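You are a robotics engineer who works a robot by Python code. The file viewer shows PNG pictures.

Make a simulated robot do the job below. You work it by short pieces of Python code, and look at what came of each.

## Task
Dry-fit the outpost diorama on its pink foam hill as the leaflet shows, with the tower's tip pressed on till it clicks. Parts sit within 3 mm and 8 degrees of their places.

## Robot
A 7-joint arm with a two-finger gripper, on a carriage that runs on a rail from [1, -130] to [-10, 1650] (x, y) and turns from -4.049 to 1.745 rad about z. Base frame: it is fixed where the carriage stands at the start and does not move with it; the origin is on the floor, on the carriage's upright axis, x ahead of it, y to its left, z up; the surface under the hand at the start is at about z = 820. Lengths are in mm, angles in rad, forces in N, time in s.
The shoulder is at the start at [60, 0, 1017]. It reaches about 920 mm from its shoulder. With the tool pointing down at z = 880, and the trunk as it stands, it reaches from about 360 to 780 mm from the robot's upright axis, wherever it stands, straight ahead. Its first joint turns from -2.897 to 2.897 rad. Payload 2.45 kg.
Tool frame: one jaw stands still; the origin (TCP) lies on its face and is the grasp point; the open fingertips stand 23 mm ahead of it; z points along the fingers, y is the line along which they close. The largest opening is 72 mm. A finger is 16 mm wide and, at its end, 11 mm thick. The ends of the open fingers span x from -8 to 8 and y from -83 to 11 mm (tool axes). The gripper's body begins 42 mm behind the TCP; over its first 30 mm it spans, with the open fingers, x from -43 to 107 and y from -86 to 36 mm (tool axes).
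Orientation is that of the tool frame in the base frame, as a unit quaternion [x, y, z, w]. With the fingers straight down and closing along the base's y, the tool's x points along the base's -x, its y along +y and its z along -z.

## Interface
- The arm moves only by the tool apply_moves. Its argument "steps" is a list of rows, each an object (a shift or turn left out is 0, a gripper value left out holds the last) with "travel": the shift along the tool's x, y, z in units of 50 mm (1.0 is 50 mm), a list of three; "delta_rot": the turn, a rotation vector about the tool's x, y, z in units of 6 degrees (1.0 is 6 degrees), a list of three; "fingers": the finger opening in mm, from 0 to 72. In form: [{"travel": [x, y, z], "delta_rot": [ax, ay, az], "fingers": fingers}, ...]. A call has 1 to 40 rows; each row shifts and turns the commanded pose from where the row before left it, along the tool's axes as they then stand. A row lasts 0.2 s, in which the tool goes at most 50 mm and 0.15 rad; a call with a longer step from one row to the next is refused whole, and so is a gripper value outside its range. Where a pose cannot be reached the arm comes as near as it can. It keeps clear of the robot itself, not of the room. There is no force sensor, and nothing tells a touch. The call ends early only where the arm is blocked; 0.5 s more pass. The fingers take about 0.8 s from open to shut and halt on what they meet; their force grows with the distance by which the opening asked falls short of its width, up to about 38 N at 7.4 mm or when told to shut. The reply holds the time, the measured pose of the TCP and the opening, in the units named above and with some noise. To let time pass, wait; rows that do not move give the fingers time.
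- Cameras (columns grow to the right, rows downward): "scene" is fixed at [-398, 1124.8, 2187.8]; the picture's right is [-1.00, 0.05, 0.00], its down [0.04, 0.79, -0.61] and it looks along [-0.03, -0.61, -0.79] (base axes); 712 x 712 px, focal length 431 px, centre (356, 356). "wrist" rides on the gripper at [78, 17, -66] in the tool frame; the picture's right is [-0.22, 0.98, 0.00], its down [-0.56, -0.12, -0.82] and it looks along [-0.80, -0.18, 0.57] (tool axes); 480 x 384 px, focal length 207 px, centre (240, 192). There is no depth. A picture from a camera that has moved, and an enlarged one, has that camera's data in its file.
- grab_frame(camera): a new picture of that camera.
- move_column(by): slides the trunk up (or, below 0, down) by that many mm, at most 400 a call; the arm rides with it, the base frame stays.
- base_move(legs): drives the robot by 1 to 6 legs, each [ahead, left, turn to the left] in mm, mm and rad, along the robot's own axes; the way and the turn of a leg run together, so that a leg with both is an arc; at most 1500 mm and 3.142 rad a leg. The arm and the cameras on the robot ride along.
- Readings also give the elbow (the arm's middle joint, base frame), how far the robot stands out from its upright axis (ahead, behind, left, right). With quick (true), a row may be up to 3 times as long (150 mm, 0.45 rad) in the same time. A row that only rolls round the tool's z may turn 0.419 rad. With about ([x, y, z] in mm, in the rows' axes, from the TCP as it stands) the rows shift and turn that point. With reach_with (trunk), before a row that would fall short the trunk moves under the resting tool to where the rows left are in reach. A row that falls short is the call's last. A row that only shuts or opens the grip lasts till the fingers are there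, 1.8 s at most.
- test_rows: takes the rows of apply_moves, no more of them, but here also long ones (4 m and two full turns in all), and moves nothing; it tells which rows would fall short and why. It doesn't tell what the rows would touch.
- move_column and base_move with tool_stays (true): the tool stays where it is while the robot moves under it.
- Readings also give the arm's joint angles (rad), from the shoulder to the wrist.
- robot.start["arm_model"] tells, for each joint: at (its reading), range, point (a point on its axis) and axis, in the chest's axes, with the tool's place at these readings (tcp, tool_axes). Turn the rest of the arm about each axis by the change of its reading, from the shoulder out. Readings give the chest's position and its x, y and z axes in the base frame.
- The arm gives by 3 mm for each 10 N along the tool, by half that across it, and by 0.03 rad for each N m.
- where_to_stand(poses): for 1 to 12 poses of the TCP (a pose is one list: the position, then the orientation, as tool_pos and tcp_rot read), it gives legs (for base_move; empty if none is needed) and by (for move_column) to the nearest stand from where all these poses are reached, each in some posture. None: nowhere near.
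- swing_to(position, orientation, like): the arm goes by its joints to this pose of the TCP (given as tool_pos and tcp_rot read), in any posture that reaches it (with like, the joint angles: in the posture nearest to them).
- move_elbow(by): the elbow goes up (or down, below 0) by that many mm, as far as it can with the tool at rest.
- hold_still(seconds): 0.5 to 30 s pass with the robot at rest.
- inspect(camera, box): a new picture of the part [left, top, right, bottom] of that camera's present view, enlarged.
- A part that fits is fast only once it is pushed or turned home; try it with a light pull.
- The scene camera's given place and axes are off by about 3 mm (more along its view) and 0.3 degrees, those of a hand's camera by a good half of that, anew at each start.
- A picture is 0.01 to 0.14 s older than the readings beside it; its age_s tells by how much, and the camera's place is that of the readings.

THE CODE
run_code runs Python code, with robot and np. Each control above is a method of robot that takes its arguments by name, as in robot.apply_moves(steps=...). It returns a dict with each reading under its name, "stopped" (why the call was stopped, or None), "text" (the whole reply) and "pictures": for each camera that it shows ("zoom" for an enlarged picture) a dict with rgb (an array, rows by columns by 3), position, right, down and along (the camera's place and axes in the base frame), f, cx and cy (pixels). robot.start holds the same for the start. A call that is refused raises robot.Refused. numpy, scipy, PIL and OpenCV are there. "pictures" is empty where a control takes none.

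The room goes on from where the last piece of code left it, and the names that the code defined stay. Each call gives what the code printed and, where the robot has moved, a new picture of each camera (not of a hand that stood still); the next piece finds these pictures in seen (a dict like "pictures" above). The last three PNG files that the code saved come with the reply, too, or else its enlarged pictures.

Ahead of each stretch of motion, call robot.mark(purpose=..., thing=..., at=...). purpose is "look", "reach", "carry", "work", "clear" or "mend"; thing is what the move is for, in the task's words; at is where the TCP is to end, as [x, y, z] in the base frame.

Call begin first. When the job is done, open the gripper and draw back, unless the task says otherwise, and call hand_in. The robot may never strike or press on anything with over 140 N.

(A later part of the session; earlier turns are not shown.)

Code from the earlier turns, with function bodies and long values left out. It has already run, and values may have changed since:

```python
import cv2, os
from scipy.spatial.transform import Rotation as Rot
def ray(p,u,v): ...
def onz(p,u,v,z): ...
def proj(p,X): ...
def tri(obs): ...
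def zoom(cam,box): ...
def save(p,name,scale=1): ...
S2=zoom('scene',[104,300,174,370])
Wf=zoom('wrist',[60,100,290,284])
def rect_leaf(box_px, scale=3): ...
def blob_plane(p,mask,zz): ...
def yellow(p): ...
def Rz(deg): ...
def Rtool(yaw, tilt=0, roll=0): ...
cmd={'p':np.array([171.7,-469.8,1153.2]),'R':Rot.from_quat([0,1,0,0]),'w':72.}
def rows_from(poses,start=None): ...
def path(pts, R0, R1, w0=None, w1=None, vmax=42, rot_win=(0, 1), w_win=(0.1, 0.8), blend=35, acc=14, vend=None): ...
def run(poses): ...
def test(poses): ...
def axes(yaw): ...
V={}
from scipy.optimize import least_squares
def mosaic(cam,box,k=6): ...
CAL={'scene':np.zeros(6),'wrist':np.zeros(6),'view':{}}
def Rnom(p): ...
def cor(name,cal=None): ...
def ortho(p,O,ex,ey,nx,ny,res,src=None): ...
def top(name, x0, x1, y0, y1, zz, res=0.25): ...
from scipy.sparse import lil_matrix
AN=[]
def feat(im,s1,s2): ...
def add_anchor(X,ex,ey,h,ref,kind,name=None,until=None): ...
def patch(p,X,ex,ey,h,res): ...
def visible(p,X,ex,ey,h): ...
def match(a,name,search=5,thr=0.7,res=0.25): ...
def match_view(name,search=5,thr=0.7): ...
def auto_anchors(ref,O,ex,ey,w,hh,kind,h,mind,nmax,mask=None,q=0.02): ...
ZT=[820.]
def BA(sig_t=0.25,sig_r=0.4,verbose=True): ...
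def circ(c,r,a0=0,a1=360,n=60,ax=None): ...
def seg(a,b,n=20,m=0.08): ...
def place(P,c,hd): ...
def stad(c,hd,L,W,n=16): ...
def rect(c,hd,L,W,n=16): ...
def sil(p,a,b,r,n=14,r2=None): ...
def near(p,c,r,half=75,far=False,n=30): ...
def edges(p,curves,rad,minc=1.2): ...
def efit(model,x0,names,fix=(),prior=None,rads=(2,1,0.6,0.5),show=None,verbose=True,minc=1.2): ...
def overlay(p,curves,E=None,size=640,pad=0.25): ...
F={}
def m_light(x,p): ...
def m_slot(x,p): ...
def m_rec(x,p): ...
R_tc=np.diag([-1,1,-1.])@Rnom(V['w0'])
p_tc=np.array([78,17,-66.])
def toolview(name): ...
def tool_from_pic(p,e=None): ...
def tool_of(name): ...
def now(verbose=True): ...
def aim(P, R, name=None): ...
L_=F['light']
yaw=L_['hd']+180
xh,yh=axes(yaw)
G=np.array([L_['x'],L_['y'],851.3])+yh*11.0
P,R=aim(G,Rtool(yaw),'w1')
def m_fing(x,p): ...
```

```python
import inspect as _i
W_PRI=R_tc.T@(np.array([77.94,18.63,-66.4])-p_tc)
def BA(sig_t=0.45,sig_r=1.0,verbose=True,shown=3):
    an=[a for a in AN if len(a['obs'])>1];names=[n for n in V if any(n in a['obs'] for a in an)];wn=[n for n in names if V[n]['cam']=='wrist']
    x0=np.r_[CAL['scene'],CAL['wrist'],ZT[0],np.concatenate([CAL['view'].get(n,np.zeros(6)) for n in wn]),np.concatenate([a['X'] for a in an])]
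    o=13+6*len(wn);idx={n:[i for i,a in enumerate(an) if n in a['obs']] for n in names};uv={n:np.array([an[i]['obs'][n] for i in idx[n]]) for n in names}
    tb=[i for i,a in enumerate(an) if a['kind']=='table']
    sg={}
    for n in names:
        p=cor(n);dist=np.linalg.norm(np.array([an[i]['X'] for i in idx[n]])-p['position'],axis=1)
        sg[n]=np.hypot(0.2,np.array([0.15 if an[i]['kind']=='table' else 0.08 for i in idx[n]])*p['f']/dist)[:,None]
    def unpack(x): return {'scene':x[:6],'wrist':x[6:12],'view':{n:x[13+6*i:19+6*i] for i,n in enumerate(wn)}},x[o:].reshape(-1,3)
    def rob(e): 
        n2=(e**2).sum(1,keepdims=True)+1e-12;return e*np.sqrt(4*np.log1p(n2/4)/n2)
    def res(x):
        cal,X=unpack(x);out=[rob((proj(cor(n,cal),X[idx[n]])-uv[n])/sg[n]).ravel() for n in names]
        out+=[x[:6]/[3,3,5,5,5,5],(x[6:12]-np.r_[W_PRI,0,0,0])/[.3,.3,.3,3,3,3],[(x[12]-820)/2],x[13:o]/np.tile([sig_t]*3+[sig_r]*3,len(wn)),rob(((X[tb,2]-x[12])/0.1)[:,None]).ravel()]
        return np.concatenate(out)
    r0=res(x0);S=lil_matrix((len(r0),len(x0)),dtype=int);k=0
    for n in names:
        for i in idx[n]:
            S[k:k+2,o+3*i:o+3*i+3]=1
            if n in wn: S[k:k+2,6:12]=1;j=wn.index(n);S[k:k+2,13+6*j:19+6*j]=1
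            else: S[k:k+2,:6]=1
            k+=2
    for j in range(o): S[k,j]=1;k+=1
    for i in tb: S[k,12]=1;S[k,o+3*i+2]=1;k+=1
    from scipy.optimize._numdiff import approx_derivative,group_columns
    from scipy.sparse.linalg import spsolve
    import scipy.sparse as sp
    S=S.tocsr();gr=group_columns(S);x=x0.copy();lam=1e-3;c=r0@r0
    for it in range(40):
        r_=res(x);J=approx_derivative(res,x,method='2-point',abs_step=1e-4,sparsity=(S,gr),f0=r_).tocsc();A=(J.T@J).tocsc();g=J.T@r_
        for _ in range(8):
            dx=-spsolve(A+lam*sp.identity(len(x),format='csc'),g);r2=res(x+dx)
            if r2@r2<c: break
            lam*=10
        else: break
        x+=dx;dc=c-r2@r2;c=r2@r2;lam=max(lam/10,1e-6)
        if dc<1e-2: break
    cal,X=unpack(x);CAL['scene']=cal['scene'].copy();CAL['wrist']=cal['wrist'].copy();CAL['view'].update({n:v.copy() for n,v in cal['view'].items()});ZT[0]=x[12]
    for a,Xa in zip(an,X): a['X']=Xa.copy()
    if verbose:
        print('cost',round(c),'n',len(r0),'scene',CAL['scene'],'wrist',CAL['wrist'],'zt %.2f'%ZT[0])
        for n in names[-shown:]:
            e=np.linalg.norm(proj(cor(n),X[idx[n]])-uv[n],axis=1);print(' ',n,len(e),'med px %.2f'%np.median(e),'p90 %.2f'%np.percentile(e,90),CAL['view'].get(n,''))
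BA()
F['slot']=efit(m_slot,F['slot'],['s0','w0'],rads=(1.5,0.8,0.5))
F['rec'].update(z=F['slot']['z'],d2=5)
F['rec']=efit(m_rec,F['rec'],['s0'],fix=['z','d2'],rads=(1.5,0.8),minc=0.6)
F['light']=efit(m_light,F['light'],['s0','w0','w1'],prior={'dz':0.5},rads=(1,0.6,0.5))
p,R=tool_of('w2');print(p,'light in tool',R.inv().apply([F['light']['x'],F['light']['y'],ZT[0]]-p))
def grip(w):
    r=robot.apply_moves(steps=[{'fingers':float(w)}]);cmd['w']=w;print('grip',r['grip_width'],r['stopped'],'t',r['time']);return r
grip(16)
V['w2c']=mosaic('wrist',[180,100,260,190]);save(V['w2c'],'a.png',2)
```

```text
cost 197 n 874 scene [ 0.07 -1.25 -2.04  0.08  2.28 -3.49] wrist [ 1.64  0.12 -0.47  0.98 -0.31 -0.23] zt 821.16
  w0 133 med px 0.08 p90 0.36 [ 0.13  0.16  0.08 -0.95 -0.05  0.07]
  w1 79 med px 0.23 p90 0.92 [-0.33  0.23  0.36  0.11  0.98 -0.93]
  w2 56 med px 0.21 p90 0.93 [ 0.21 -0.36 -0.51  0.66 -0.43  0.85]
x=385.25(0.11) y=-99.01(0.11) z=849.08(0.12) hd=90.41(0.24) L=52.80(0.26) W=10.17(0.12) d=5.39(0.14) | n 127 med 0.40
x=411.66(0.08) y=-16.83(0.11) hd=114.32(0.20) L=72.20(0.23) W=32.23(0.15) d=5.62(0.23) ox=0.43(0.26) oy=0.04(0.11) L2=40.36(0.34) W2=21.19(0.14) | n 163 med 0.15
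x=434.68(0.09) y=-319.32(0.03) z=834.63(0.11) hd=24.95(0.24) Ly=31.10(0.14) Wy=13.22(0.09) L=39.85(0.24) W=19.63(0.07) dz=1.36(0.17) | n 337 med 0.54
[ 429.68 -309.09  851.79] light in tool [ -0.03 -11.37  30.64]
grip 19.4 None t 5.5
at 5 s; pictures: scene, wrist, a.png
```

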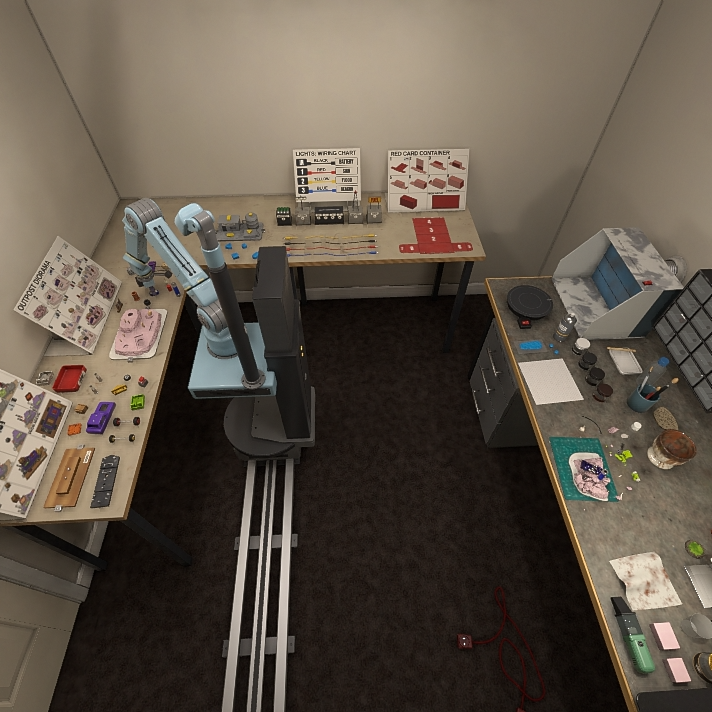

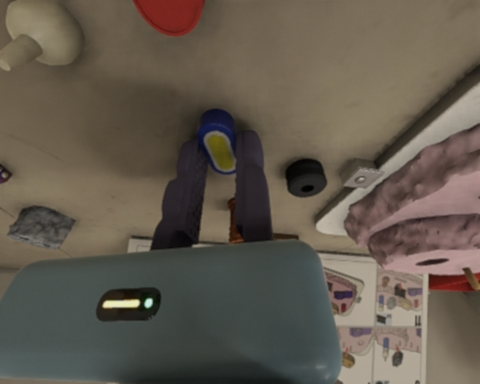

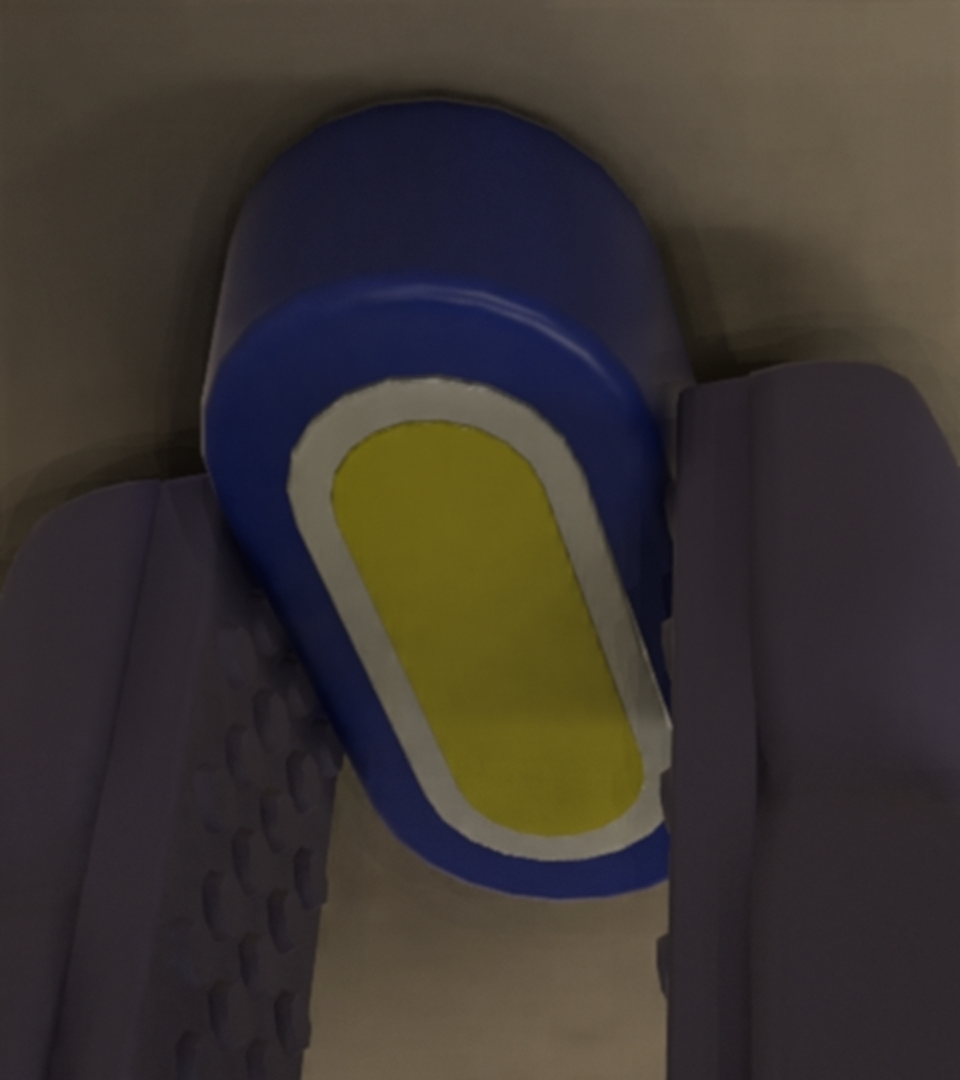

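```python
C=F['rec'];yaw=C['hd']+180;xh,yh=axes(yaw)
H=np.array([C['x'],C['y'],849+18+30.6])+yh*9.7
robot.mark(purpose='carry',thing='blue and yellow light (leaflet step 2)',at=[H[0],H[1],873])
p0=cmd['p']
ps=path([p0,[p0[0],p0[1],945],[H[0],H[1],945],H],cmd['R'],Rtool(yaw),blend=[60,35],rot_win=(0.14,0.9))
print(len(ps));test(ps);r=run(ps);now()
V['w3']=mosaic('wrist',[0,0,480,260]);save(V['w3'],'a.png',0.6)
V['s3']=mosaic('scene',[90,270,200,380]);save(V['s3'],'b.png',1.6)
```

```text
17
every row is in reach
t 9.2 stopped None pos [404.6, -19.6, 897.0] err [ 1.78  1.22 -0.6 ] rot err deg [ 0.   -0.   -0.33] w 19.4 q [0.442, 0.459, 0.463, 2.384, -0.658, 0.456, -1.621]
actual [402.55 -21.15 897.67] off [-0.27 -0.33  0.07] rot off [-0.08 -0.08 -0.21]
at 9 s; pictures: scene, wrist, a.png, b.png
```

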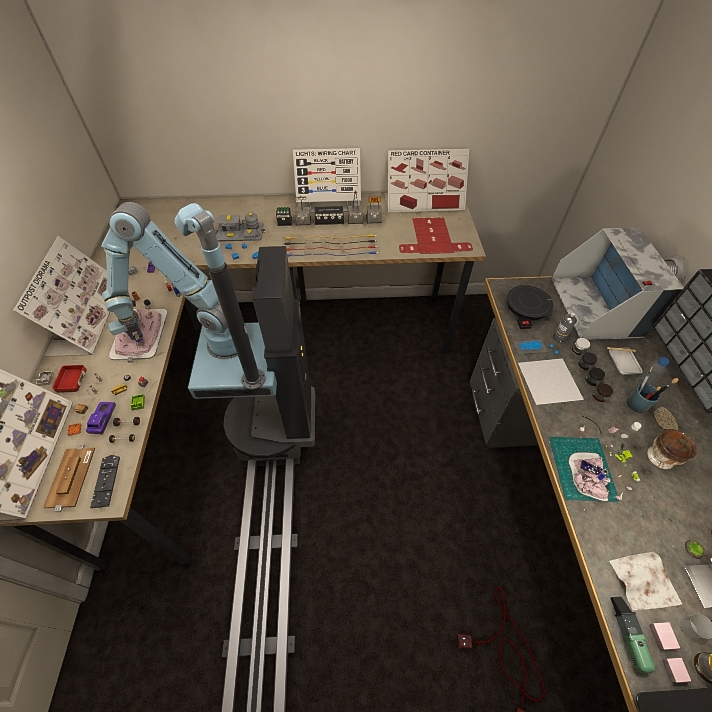

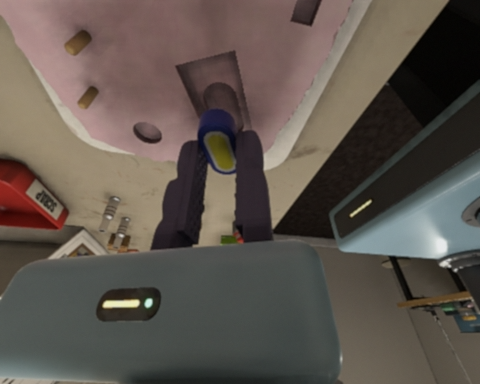

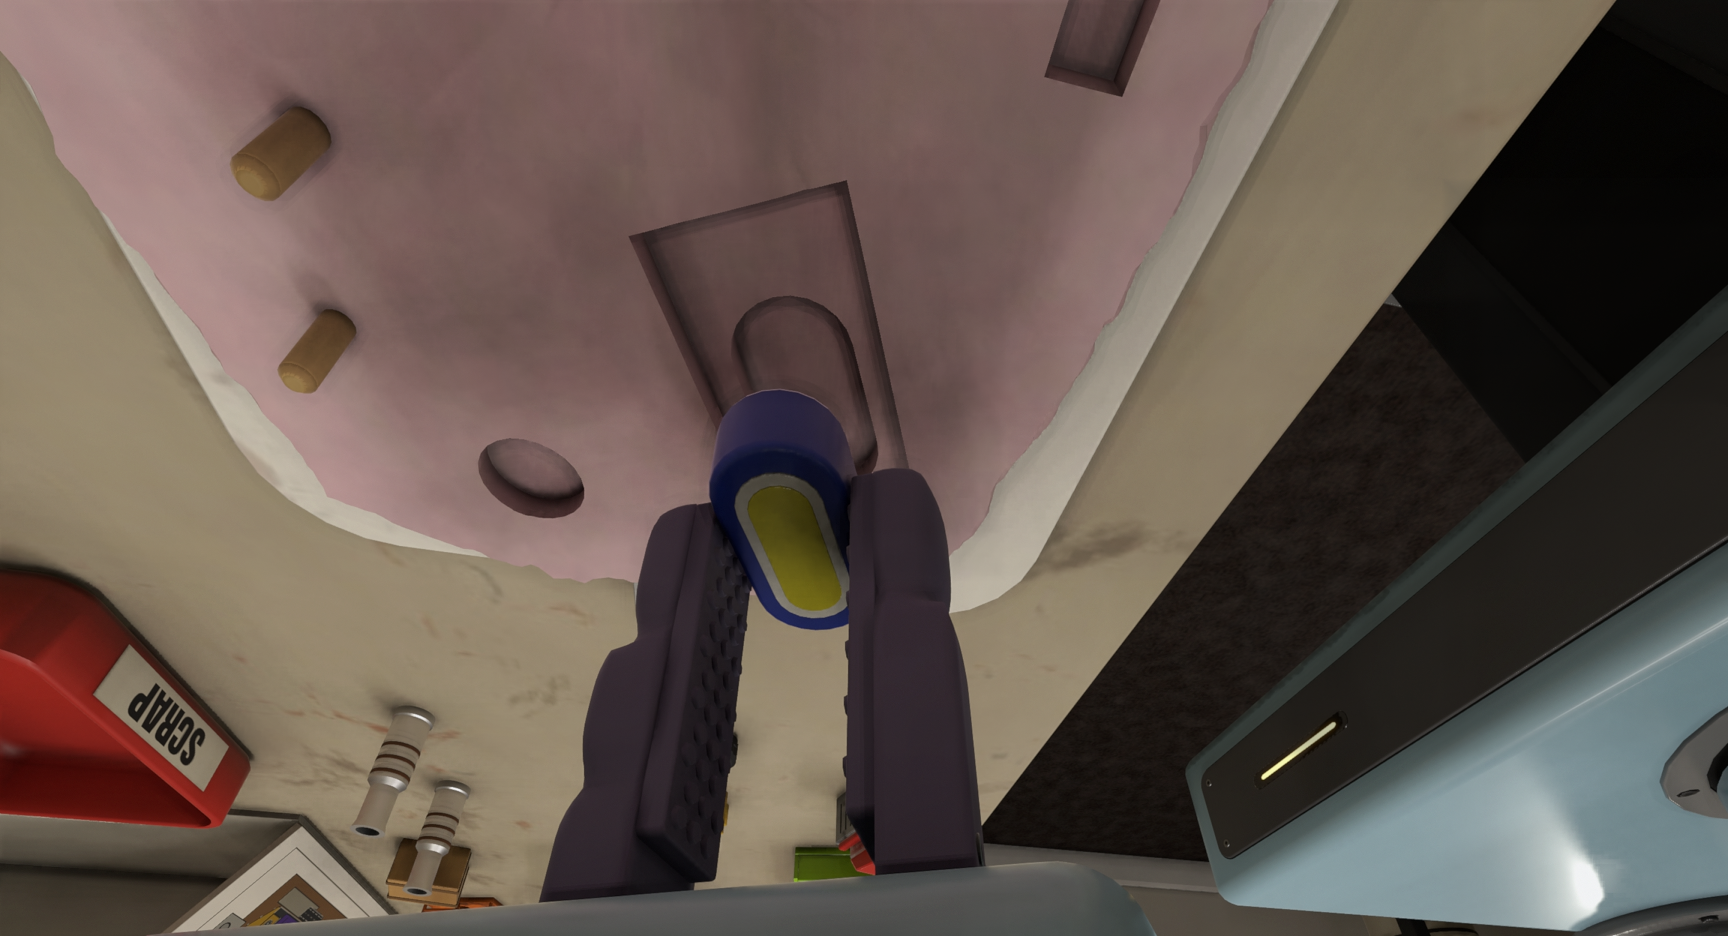

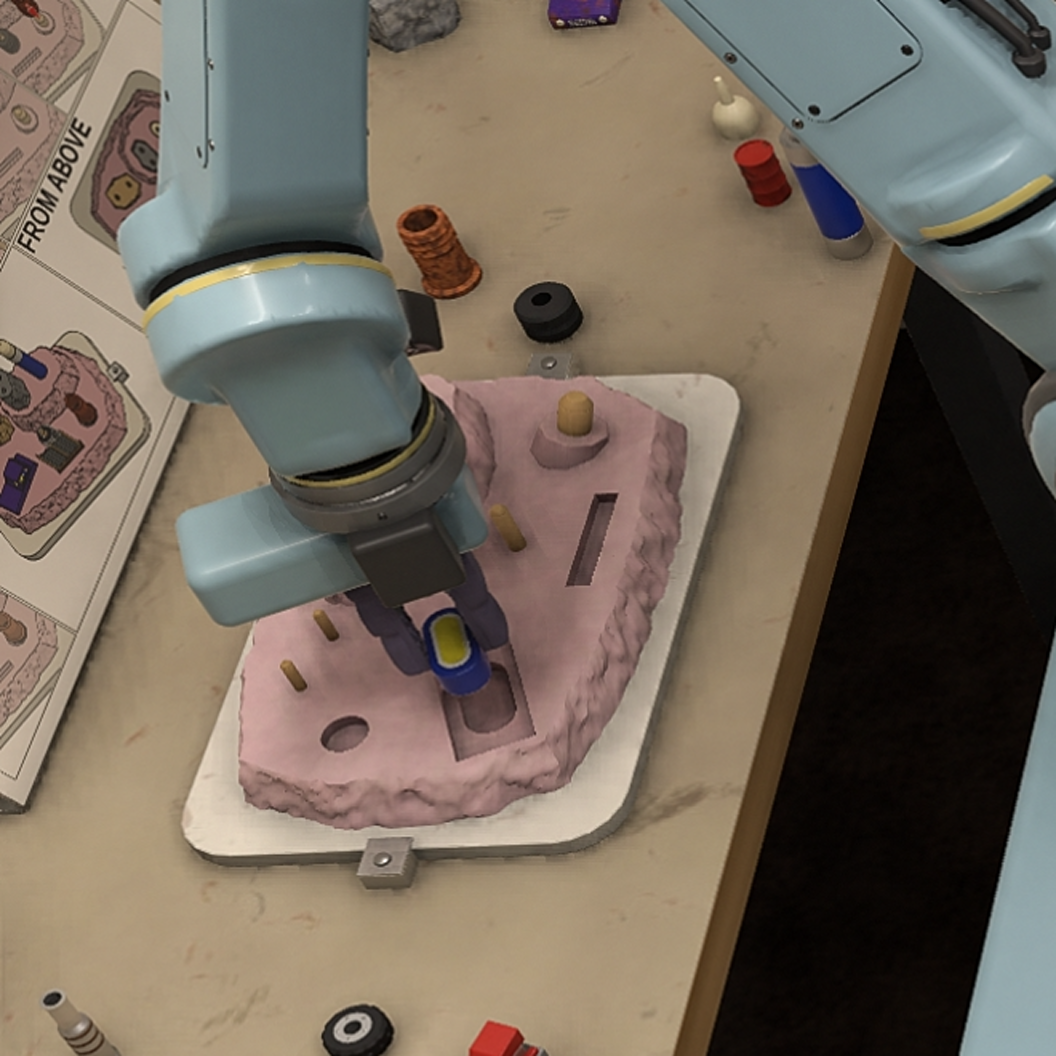

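```python
def add_edge_anchor(name,X,fn):
    AN.append(dict(X=np.array(X,float),fn=fn,kind='edge',name=name,ref=None,obs={},until=None))
def A(name): return [a for a in AN if a['name']==name][0]
def match_edge(nm,view,rads=(2,1,0.6),minc=0.5):
    a=A(nm);p=cor(view);zz=a['X'][2]
    m=lambda x,p:a['fn'](np.array([x['x'],x['y'],zz]),p)
    x=efit(m,dict(x=a['X'][0],y=a['X'][1]),[p],rads=rads,verbose=False,minc=minc)
    a['obs'][view]=proj(p,[x['x'],x['y'],zz])
    return overlay(p,m(x,p),size=300),np.array([x['x'],x['y']])-a['X'][:2]
def match_edges(view,nms,fn='c.png',**k):
    ims=[]
    for nm in nms:
        im,d=match_edge(nm,view,**k);cv2.putText(im,'%s %s %.1f %.1f'%(view,nm,*d),(4,16),0,0.5,(255,255,255),1,cv2.LINE_AA);ims.append(im)
    while len(ims)%6: ims.append(ims[0]*0)
    im=np.vstack([np.hstack(ims[i:i+6]) for i in range(0,len(ims),6)])
    if fn: save(im,fn)
    return im
def match_view(name,search=5,thr=0.7):
    n=0
    for a in AN:
        if a['kind']=='edge' or a['ref']==name or (a['until'] and name not in a['until']): continue
        m=match(a,name,search,thr)
        if m is None: a['obs'].pop(name,None)
        else: a['obs'][name]=m;n+=1
    return n
A('light')['until']=['s0','w0','w1','w2']
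def corner_anchors(pre,x,l):
    k=place(np.array([[1,-1,0],[1,1,0],[-1,1,0],[-1,-1,0]])*[x['L']/2,x['W']/2,0],[x['x'],x['y'],x['z']],x['hd'])
    for i in range(4):
        d=[(k[j%4]-k[i]) for j in(i-1,i+1)];d=[v/np.linalg.norm(v)*min(l,np.linalg.norm(v)-1.5) for v in d]
        add_edge_anchor(pre+str(i),k[i],lambda X,p,d=d:[seg(X,X+v,12,0.12) for v in d])
corner_anchors('rec',F['rec'],16);corner_anchors('slot',F['slot'],12)
zp=F['slot']['z'];zu=A('towerhole')['X'][2]
def m_hole(x,p): return [circ([x['x'],x['y'],x['z']],x['r'],0,354,60)]
def m_peg(x,p):
    c=np.array([x['x'],x['y'],x['z']]);return sil(p,c+[0,0,1],c+[0,0,x['h']],x['r'])+[near(p,c,x['r'],70,n=14)]
F['bhole']=efit(m_hole,dict(x=463.2,y=4.5,z=zp,r=9.6),['s0'],fix=['z'],rads=(3,1.5,0.8),minc=0.5)
F['thole']=efit(m_hole,dict(x=475.6,y=-148.3,z=zu,r=10.3),['s0','w0','w1'],rads=(2,1,0.6))
for nm,uv_,zz,rr,hh,vs in [('tanA',(315,552),zp,2.6,12,['s0']),('tanB',(264,633),zp,2.6,12,['s0']),('tpeg',(608,409),zp,3.7,19,['s0','w0']),('greyA',(330,337),zu,2.6,12,['s0','w0','w1']),('greyB',(388,351),zu,2.6,12,['s0','w0'])]:
    u=(np.array(uv_)/1.5-[S2['cx'],S2['cy']])/S2['f']*V['s0']['f']+[V['s0']['cx'],V['s0']['cy']];X=onz(cor('s0'),*u,zz)
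    F[nm]=efit(m_peg,dict(x=X[0],y=X[1],z=zz,r=rr,h=hh),vs,fix=['z','h'],rads=(2,1,0.7))
    add_edge_anchor(nm,[F[nm]['x'],F[nm]['y'],zz],lambda X,p,nm=nm:m_peg(dict(F[nm],x=X[0],y=X[1],z=X[2]),p))
for nm in['bhole','thole']: add_edge_anchor(nm,[F[nm][k] for k in'xyz'],lambda X,p,nm=nm:m_hole(dict(F[nm],x=X[0],y=X[1],z=X[2]),p))
AN[:]=[a for a in AN if a['name']!='towerhole']
i1=match_edges('s0',['rec0','rec1','rec2','rec3','slot0','slot1','slot2','slot3','bhole','thole','tanA','tanB','tpeg','greyA','greyB'],fn=None,rads=(1,0.8))
i2=match_edges('w0',['slot1','slot2','slot3','thole','tpeg','greyA','greyB','tanA'],fn=None,rads=(1,0.6))
i3=match_edges('w1',['thole','greyA'],fn=None,rads=(1,0.6))
i4=match_edges('w3',['rec2','rec3','slot0','slot1','bhole','tanA','tanB'],fn=None,rads=(1.5,0.8,0.4),minc=0.3)
save(np.vstack([i1,i2]),'a.png');save(np.vstack([i3,i4]),'b.png')
```

```text
x=461.42(0.09) y=5.51(0.10) r=9.44(0.07) | n 63 med 0.21
x=475.94(0.07) y=-147.79(0.06) z=871.92(0.05) r=10.27(0.03) | n 184 med 0.37
x=481.11(0.15) y=-48.46(0.19) r=2.49(0.08) | n 45 med 0.18
x=486.80(0.15) y=-21.03(0.18) r=2.46(0.08) | n 45 med 0.10
x=416.27(0.09) y=-97.05(0.10) r=3.72(0.06) | n 58 med 0.24
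x=483.15(0.04) y=-104.82(0.05) r=2.39(0.02) | n 129 med 0.29
x=466.23(0.07) y=-98.74(0.07) r=2.36(0.03) | n 87 med 0.39
code15:18: RuntimeWarning: invalid value encountered in sqrt
  cs=r/D;sn=np.sqrt(1-cs*cs);r2=r if r2 is None else r2
at 9 s; pictures: a.png, b.png
```

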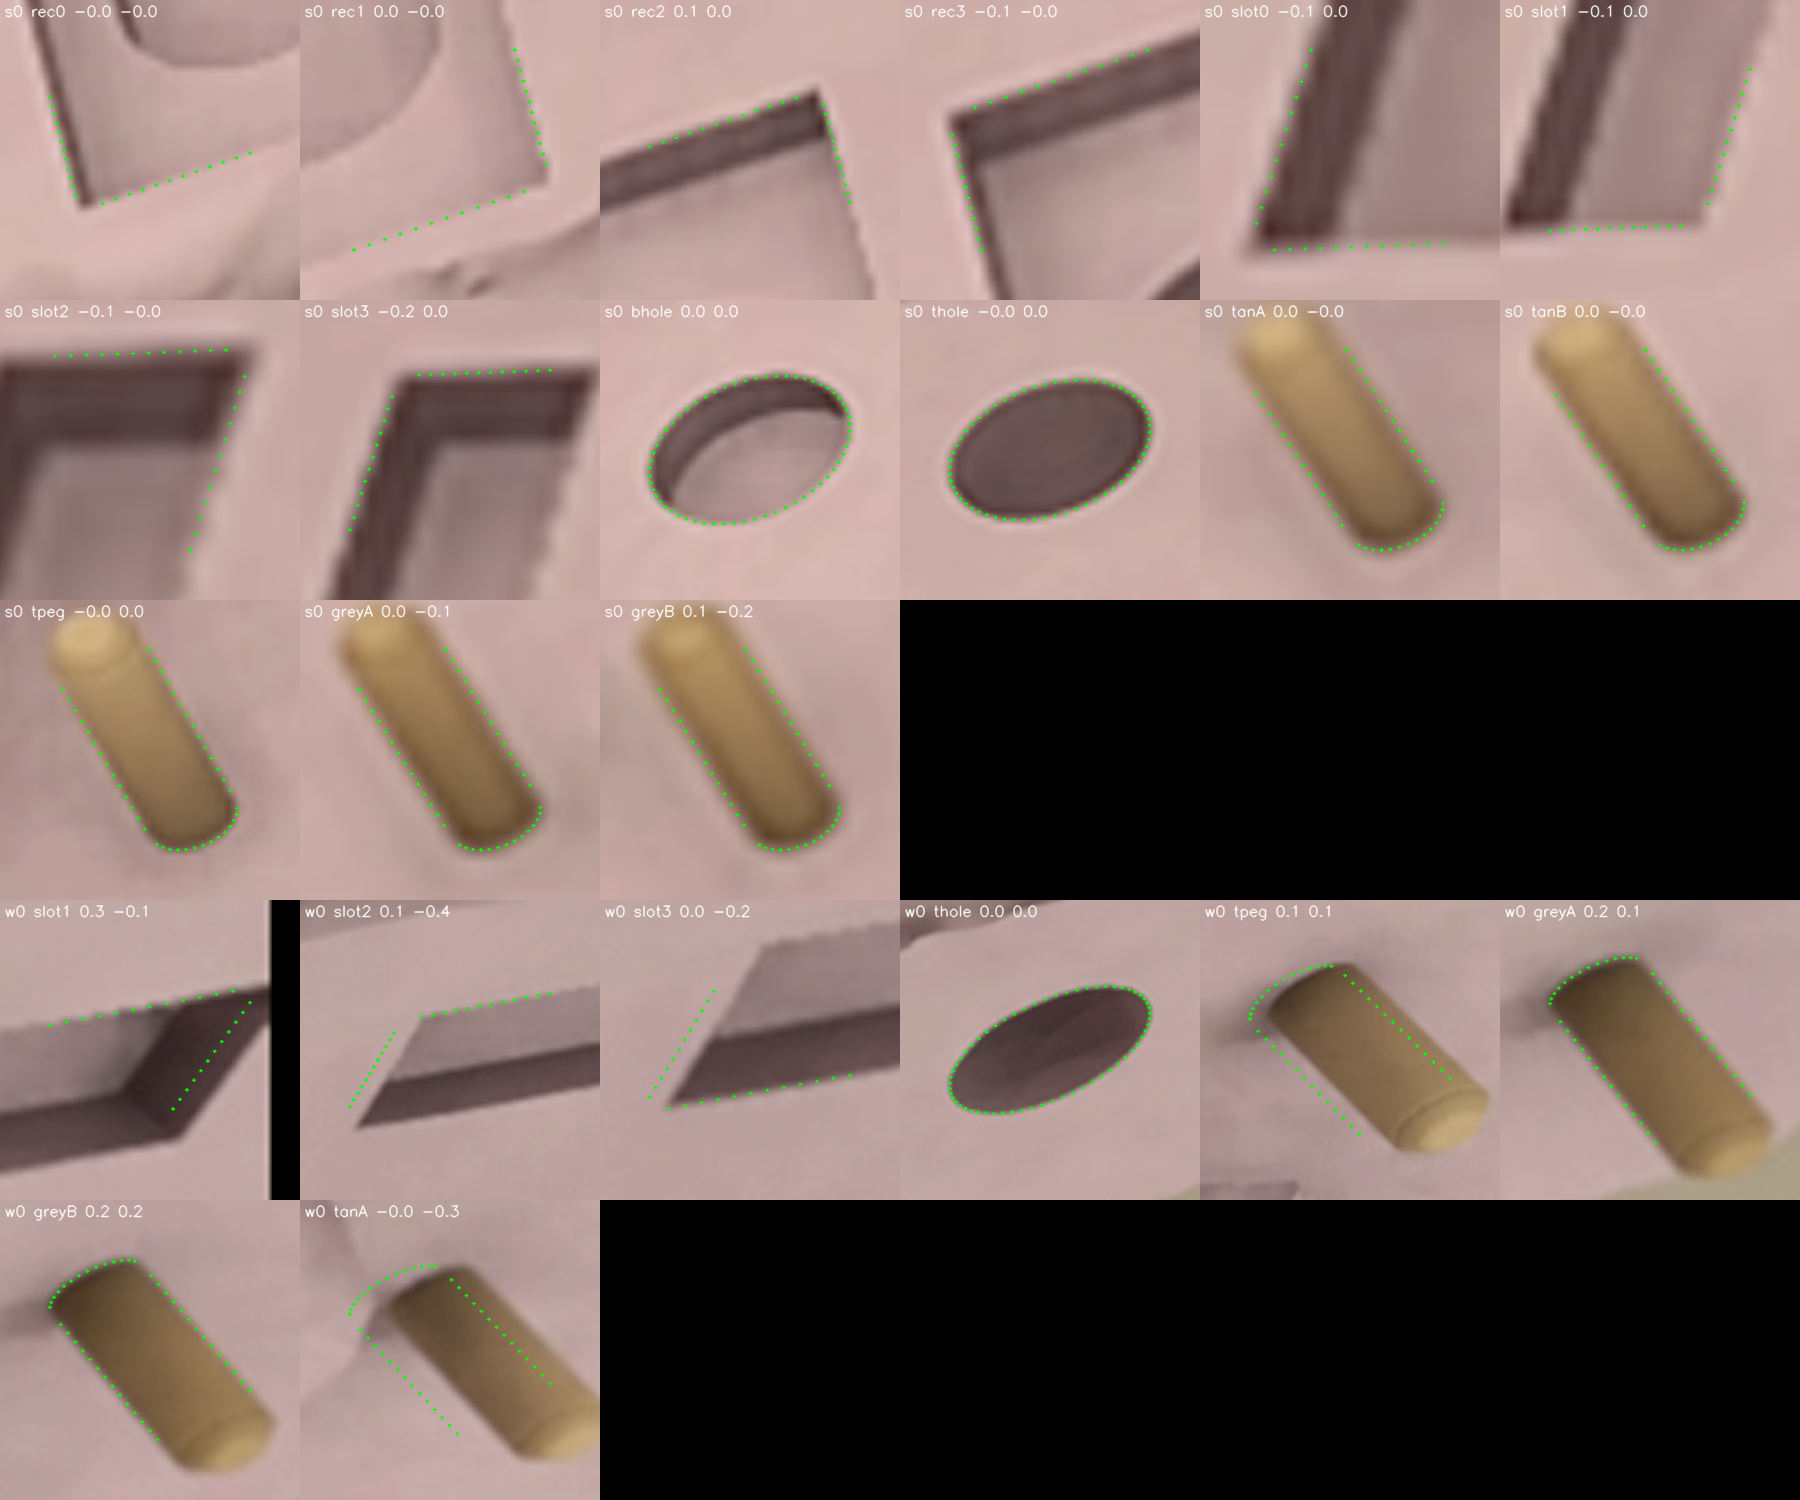

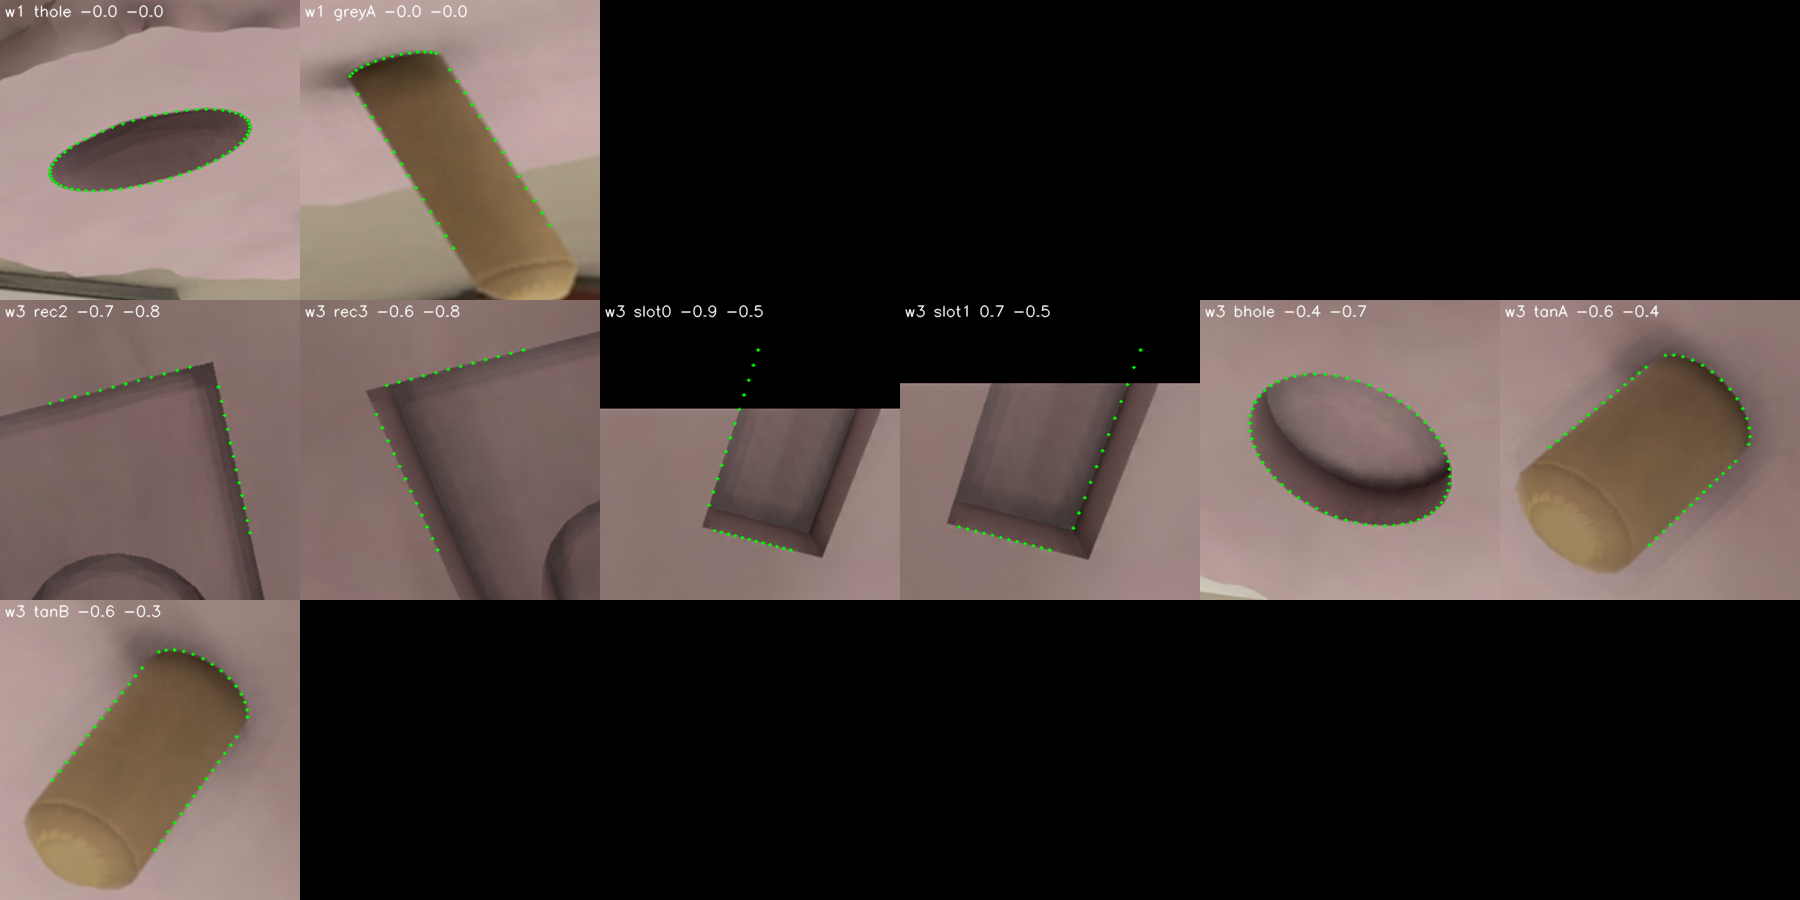

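```python
for a in AN:
    if a['kind']=='edge' and a['name'] in('tanA',): a['obs'].pop('w0',None)
A('slot1')['obs'].pop('w3')
match_edges('w0',['slot1','slot2','slot3','tpeg'],fn=None,rads=(2.5,1.5,0.8,0.5))
print(auto_anchors('w3',[600,260,ZT[0]],[0,-1,0],[-1,0,0],330,290,'table',8,12,40,q=0.005))
print([match_view(n,3,0.65) for n in['s3','w3']])
BA(shown=6)
i2=match_edges('w0',['slot1','slot2','slot3','thole','tpeg','greyA','greyB'],fn=None,rads=(1,0.6))
i4=match_edges('w3',['rec2','rec3','slot0','slot1','bhole','tanA','tanB'],fn=None,rads=(0.6,0.4),minc=0.3)
BA()
save(np.vstack([i2,i4]),'a.png')
def edgelist():
    for a in AN:
        if a['kind']=='edge': print(a['name'],a['X'],{n:round(float(np.linalg.norm(proj(cor(n),a['X'])-uv)),1) for n,uv in a['obs'].items()})
edgelist()
```

```text
40
[48, 0]
cost 220 n 1056 scene [-1.22 -1.77 -0.76  0.01  2.57 -3.21] wrist [ 1.33  0.2  -0.36  0.82 -0.53 -0.03] zt 821.20
  s0 131 med px 0.06 p90 0.18 
  w0 139 med px 0.08 p90 0.32 [ 0.24  0.12 -0.2  -0.91  0.01 -0.02]
  w1 80 med px 0.24 p90 0.93 [-0.45 -0.04  0.31  0.11  1.15 -1.02]
  w2 56 med px 0.19 p90 0.97 [ 0.09 -0.62 -0.54  0.65 -0.31  0.76]
  w3 16 med px 0.13 p90 0.25 [0.11 0.58 0.35 0.38 0.01 0.24]
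  s3 48 med px 0.06 p90 0.20 
cost 223 n 1058 scene [-1.21 -2.22 -1.04 -0.17  2.67 -3.4 ] wrist [ 1.35  0.16 -0.41  0.61 -0.2  -0.05] zt 821.22
  w2 56 med px 0.20 p90 0.97 [ 0.05 -0.54 -0.5   0.61 -0.12  0.66]
  w3 17 med px 0.21 p90 0.33 [0.19 0.49 0.23 1.11 0.12 0.57]
  s3 48 med px 0.07 p90 0.20 
rec0 [411.47  22.71 849.08] {'s0': 1.0}
rec1 [382.11   9.43 849.08] {'s0': 0.9}
rec2 [411.55 -56.51 849.74] {'s0': 0.1, 'w3': 0.2}
rec3 [440.87 -43.26 849.74] {'s0': 0.1, 'w3': 0.1}
slot0 [389.76 -72.42 849.93] {'s0': 0.2, 'w3': 0.3}
slot1 [379.51 -72.55 850.12] {'s0': 0.2, 'w0': 0.2, 'w3': 0.5}
slot2 [ 379.9  -125.43  849.82] {'s0': 0.0, 'w0': 0.0}
slot3 [ 390.02 -125.35  849.81] {'s0': 0.0, 'w0': 0.0}
tanA [480.49 -48.32 850.07] {'s0': 0.0, 'w3': 0.1}
tanB [486.16 -20.92 850.07] {'s0': 0.1, 'w3': 0.1}
tpeg [415.66 -96.74 850.12] {'s0': 0.0, 'w0': 0.0}
greyA [ 483.1  -105.41  872.05] {'s0': 0.1, 'w0': 0.2, 'w1': 0.3}
greyB [466.14 -99.37 872.24] {'s0': 0.0, 'w0': 0.0}
bhole [461.19   5.3  849.81] {'s0': 0.2, 'w3': 0.3}
thole [ 475.88 -148.35  872.  ] {'s0': 0.0, 'w0': 0.0, 'w1': 0.1}
at 9 s; pictures: a.png
```

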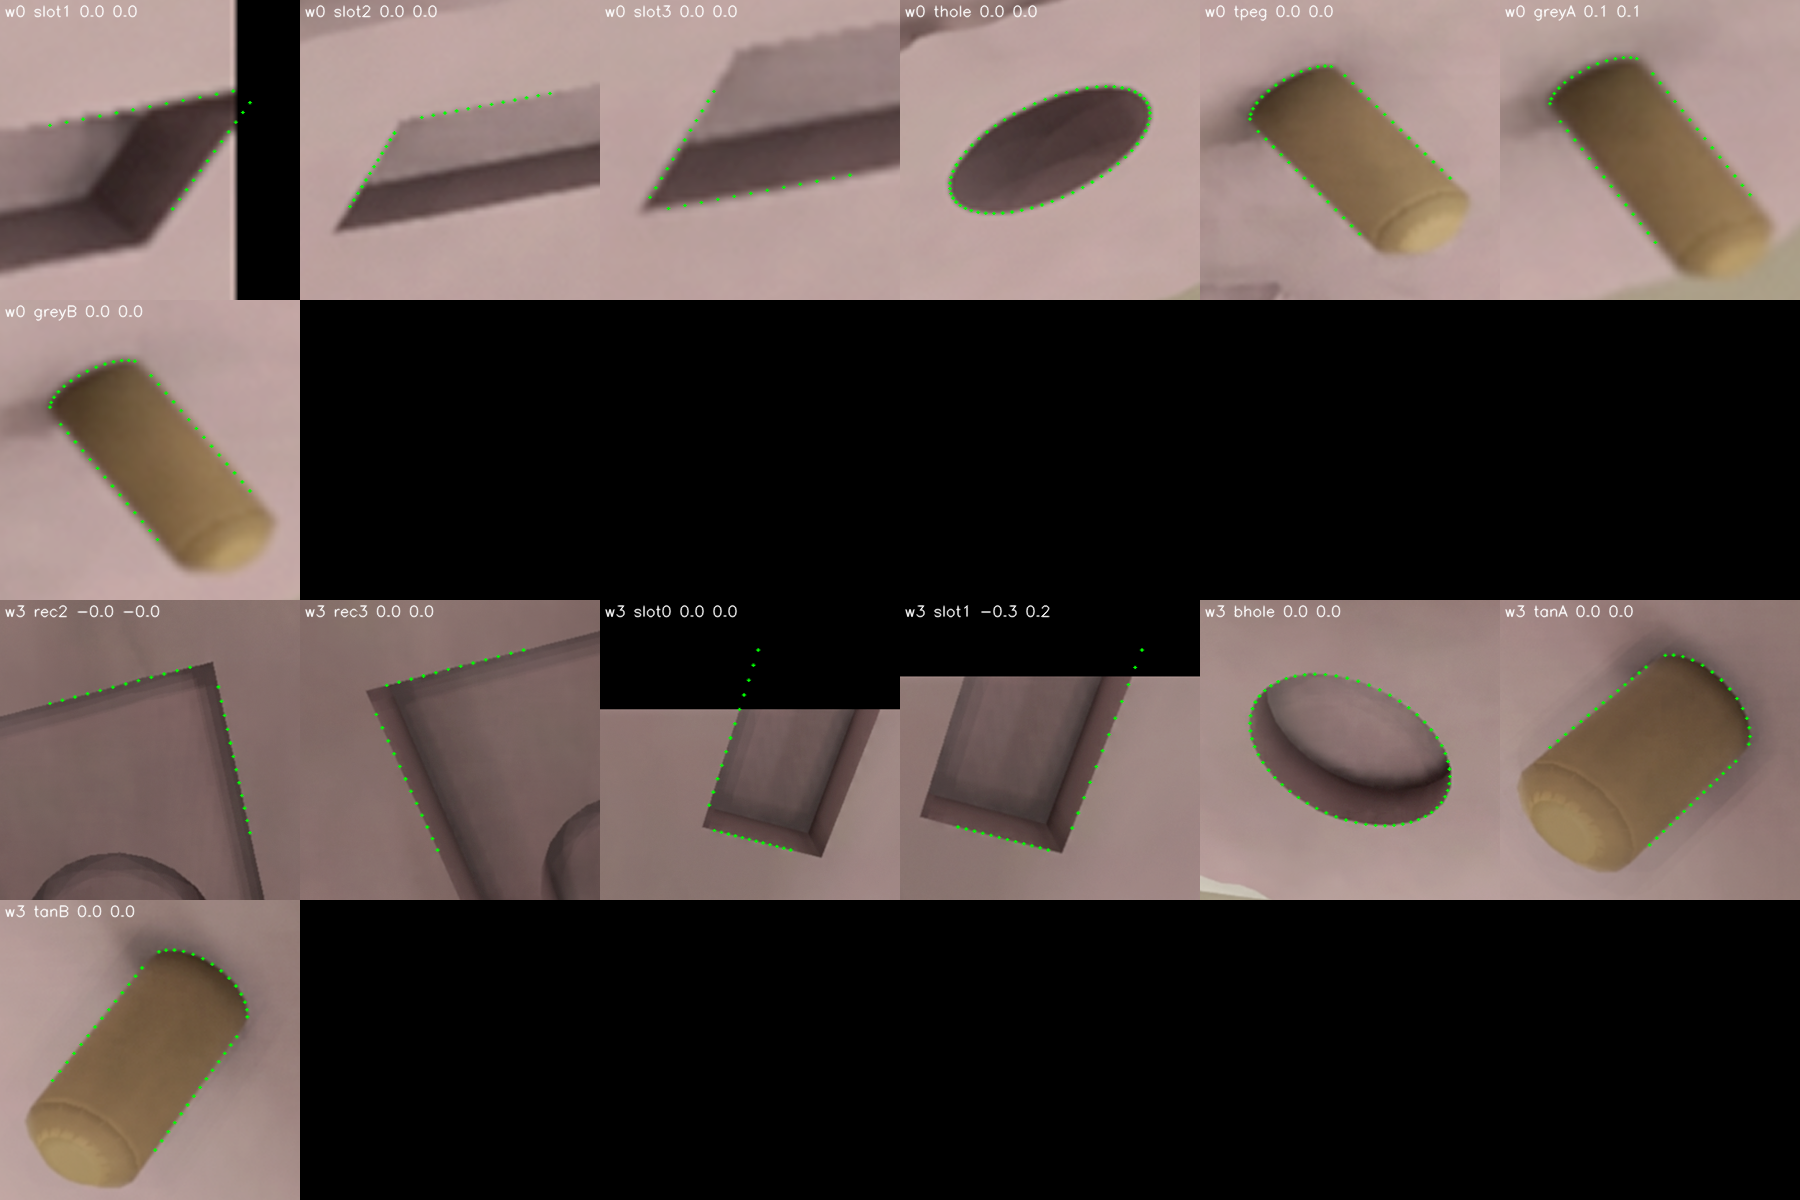

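```python
def m_rec(x,p):
    c=np.array([x['x'],x['y'],x['z']]);o=rect(c,x['hd'],x['L'],x['W']);b=rect(c-[0,0,x['d']],x['hd'],x['L'],x['W'])
    c2=c+Rz(x['hd']).apply([x['ox'],x['oy'],-x['d']]);s=stad(c2,x['hd'],x['L2'],x['W2']);s2=stad(c2-[0,0,x['d2']],x['hd'],x['L2'],x['W2'])
    if p['cam']=='scene': return o+[b[2][2:]]+s+[s2[2][3:-2]]
    return [o[2],o[1][4:],o[3][:10],s[2],s[1][3:],s[3][:4]]
F['rec'].update(x=411.3,y=-16.9,z=849.9,d=5,d2=5,ox=0,oy=0,L2=41,W2=21)
F['rec']=efit(m_rec,F['rec'],['s0','w3'],rads=(0.9,0.6,0.4),minc=0.4,show='a.png')
def pose_of(x): return np.array([x['x'],x['y'],x['z']]),Rot.from_rotvec(np.radians([x.get('rx',0),x.get('ry',0),0]))*Rz(x.get('hd',0))
def m_lightH(x,p):
    c,R=pose_of(x);t=stad([0,0,13.45],0,31.1,13.2);b=stad([0,0,0.3],0,39.6,19.6);u=stad([0,0,12.1],0,39.6,19.6)
    o=[t[2],t[3],t[1][:8],t[0][:9],b[2][3:-3],u[0][3:9]] if p['cam']=='wrist' else t+[b[0][2:-2]]
    return [R.apply(q)+c for q in o]
p,R=tool_of('w3');c=p+R.apply([0,-9.7,30.6]);print(p,c)
x=efit(m_lightH,dict(x=c[0],y=c[1],z=c[2],hd=114.1,rx=0,ry=0),['w3','s3'],prior={'rx':1,'ry':1},rads=(1,0.6,0.4),show='b.png')
print(R.inv().apply(pose_of(x)[0]-p))
```

```text
x=411.36(0.07) y=-17.02(0.08) z=849.76(0.12) hd=114.28(0.12) L=72.13(0.23) W=32.20(0.08) d=5.78(0.19) ox=0.03(0.16) oy=0.02(0.07) L2=40.83(0.30) W2=21.15(0.09) d2=5.78(0.28) | n 236 med 0.22
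[402.69 -20.6  897.99] [411.58 -16.64 867.4 ]
x=411.40(0.18) y=-16.87(0.19) z=867.69(0.14) hd=114.34(0.53) rx=-0.49(0.46) ry=-0.05(0.75) | n 147 med 0.68
[ 0.13 -9.44 30.31]
at 9 s; pictures: a.png, b.png
```

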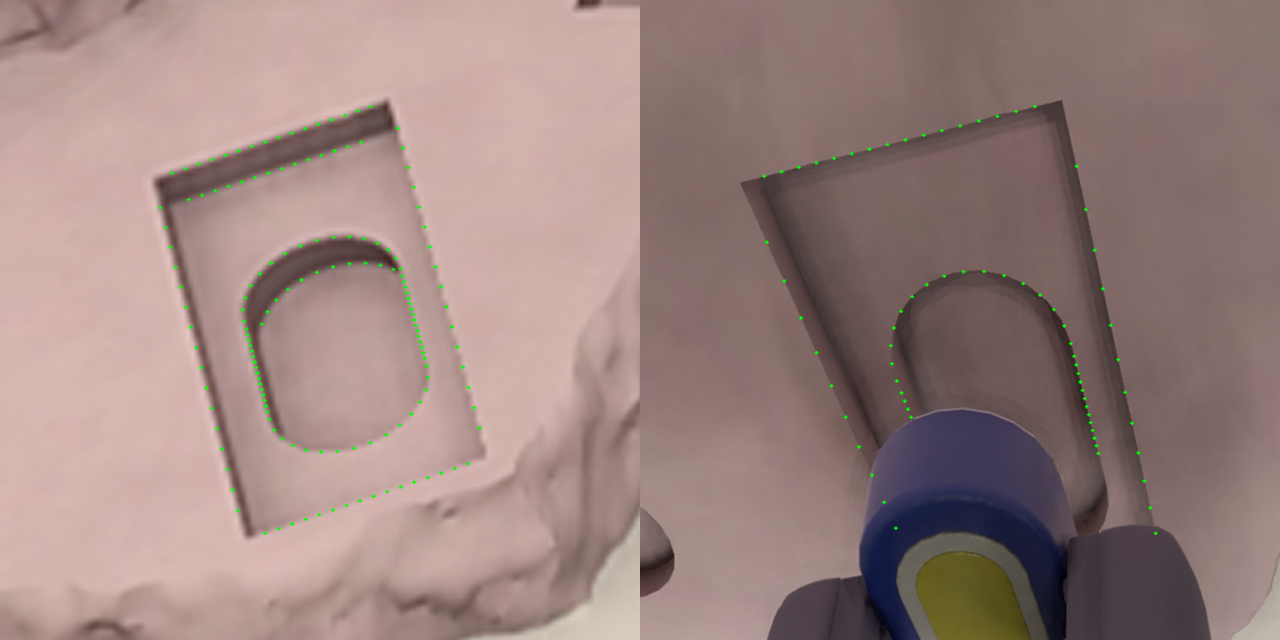

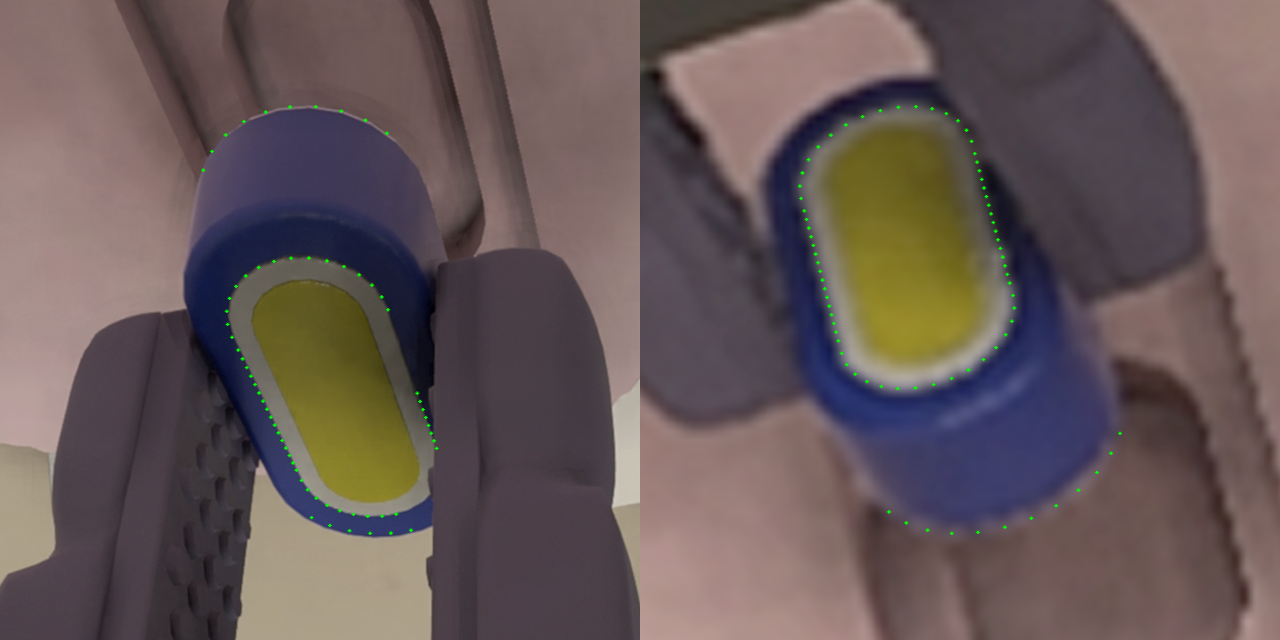

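```python
def shift(d,R=None,vmax=12,acc=6,w=None):
    P=cmd['p']+np.asarray(d,float)
    return run(path([cmd['p'],P],cmd['R'],R if R is not None else cmd['R'],vmax=vmax,acc=acc,w1=w,w_win=(0,1)))
def localize(name,nms=(),sig=(0.45,1.0),show='c.png',anchors=True,rads=(1.2,0.7,0.4)):
    # pose of one wrist view against the fixed map
    for it in range(2):
        if anchors: match_view(name,3 if it==0 else 1.5,0.65)
        if nms: match_edges(name,list(nms),fn=show,rads=rads if it==0 else (0.5,0.4),minc=0.3)
        an=[a for a in AN if name in a['obs'] and len(a['obs'])>1]
        if not an: print('no anchors');return
        X=np.array([a['X'] for a in an]);uv=np.array([a['obs'][name] for a in an]);p=cor(name)
        sg=np.hypot(0.2,np.array([0.15 if a['kind']=='table' else 0.1 for a in an])*p['f']/np.linalg.norm(X-p['position'],axis=1))[:,None]
        def res(e):
            cal=dict(CAL,view={name:e});return np.r_[((proj(cor(name,cal),X)-uv)/sg).ravel(),e/np.repeat(sig,3)]
        s=least_squares(res,CAL['view'].get(name,np.zeros(6)),loss='cauchy',f_scale=2);CAL['view'][name]=s.x
    p,R=tool_of(name)
    print(name,'n',len(an),'e',s.x,'med %.2f'%np.median(abs(s.fun)),'tool',p,'off',p-cmd['p'],'rot off',np.degrees((R*cmd['R'].inv()).as_rotvec()))
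shift([-0.04,-0.15,845.7-867.69])
V['w4']=mosaic('wrist',[40,0,340,200]);V['s4']=mosaic('scene',[100,280,200,380])
localize('w4',['rec2','rec3','bhole','tanA','tanB'])
p,R=tool_of('w4');c=p+R.apply([0.13,-9.44,30.31]);print(c)
x=efit(m_lightH,dict(x=c[0],y=c[1],z=c[2],hd=114.3,rx=0,ry=0),['w4','s4'],prior={'rx':1,'ry':1},rads=(1,0.6,0.4),show='b.png')
```

```text
t 10.3 stopped None pos [403.1, -21.5, 875.9] err [ 0.32 -0.53  0.29] rot err deg [ 0.   -0.   -0.33] w 19.4 q [0.379, 0.51, 0.384, 2.393, -0.705, 0.375, -1.539]
w4 n 9 e [ 0.22  0.23 -0.23  3.52 -2.41 -0.65] med 0.67 tool [402.23 -21.25 875.3 ] off [-0.55 -0.28 -0.31] rot off [ 0.05 -0.12 -0.29]
[410.96 -17.5  845.01]
x=410.67(0.23) y=-17.97(0.21) z=845.48(0.13) hd=114.16(0.61) rx=-0.81(0.56) ry=1.08(0.97) | n 147 med 1.13
at 10 s; pictures: scene, wrist, c.png, b.png
```

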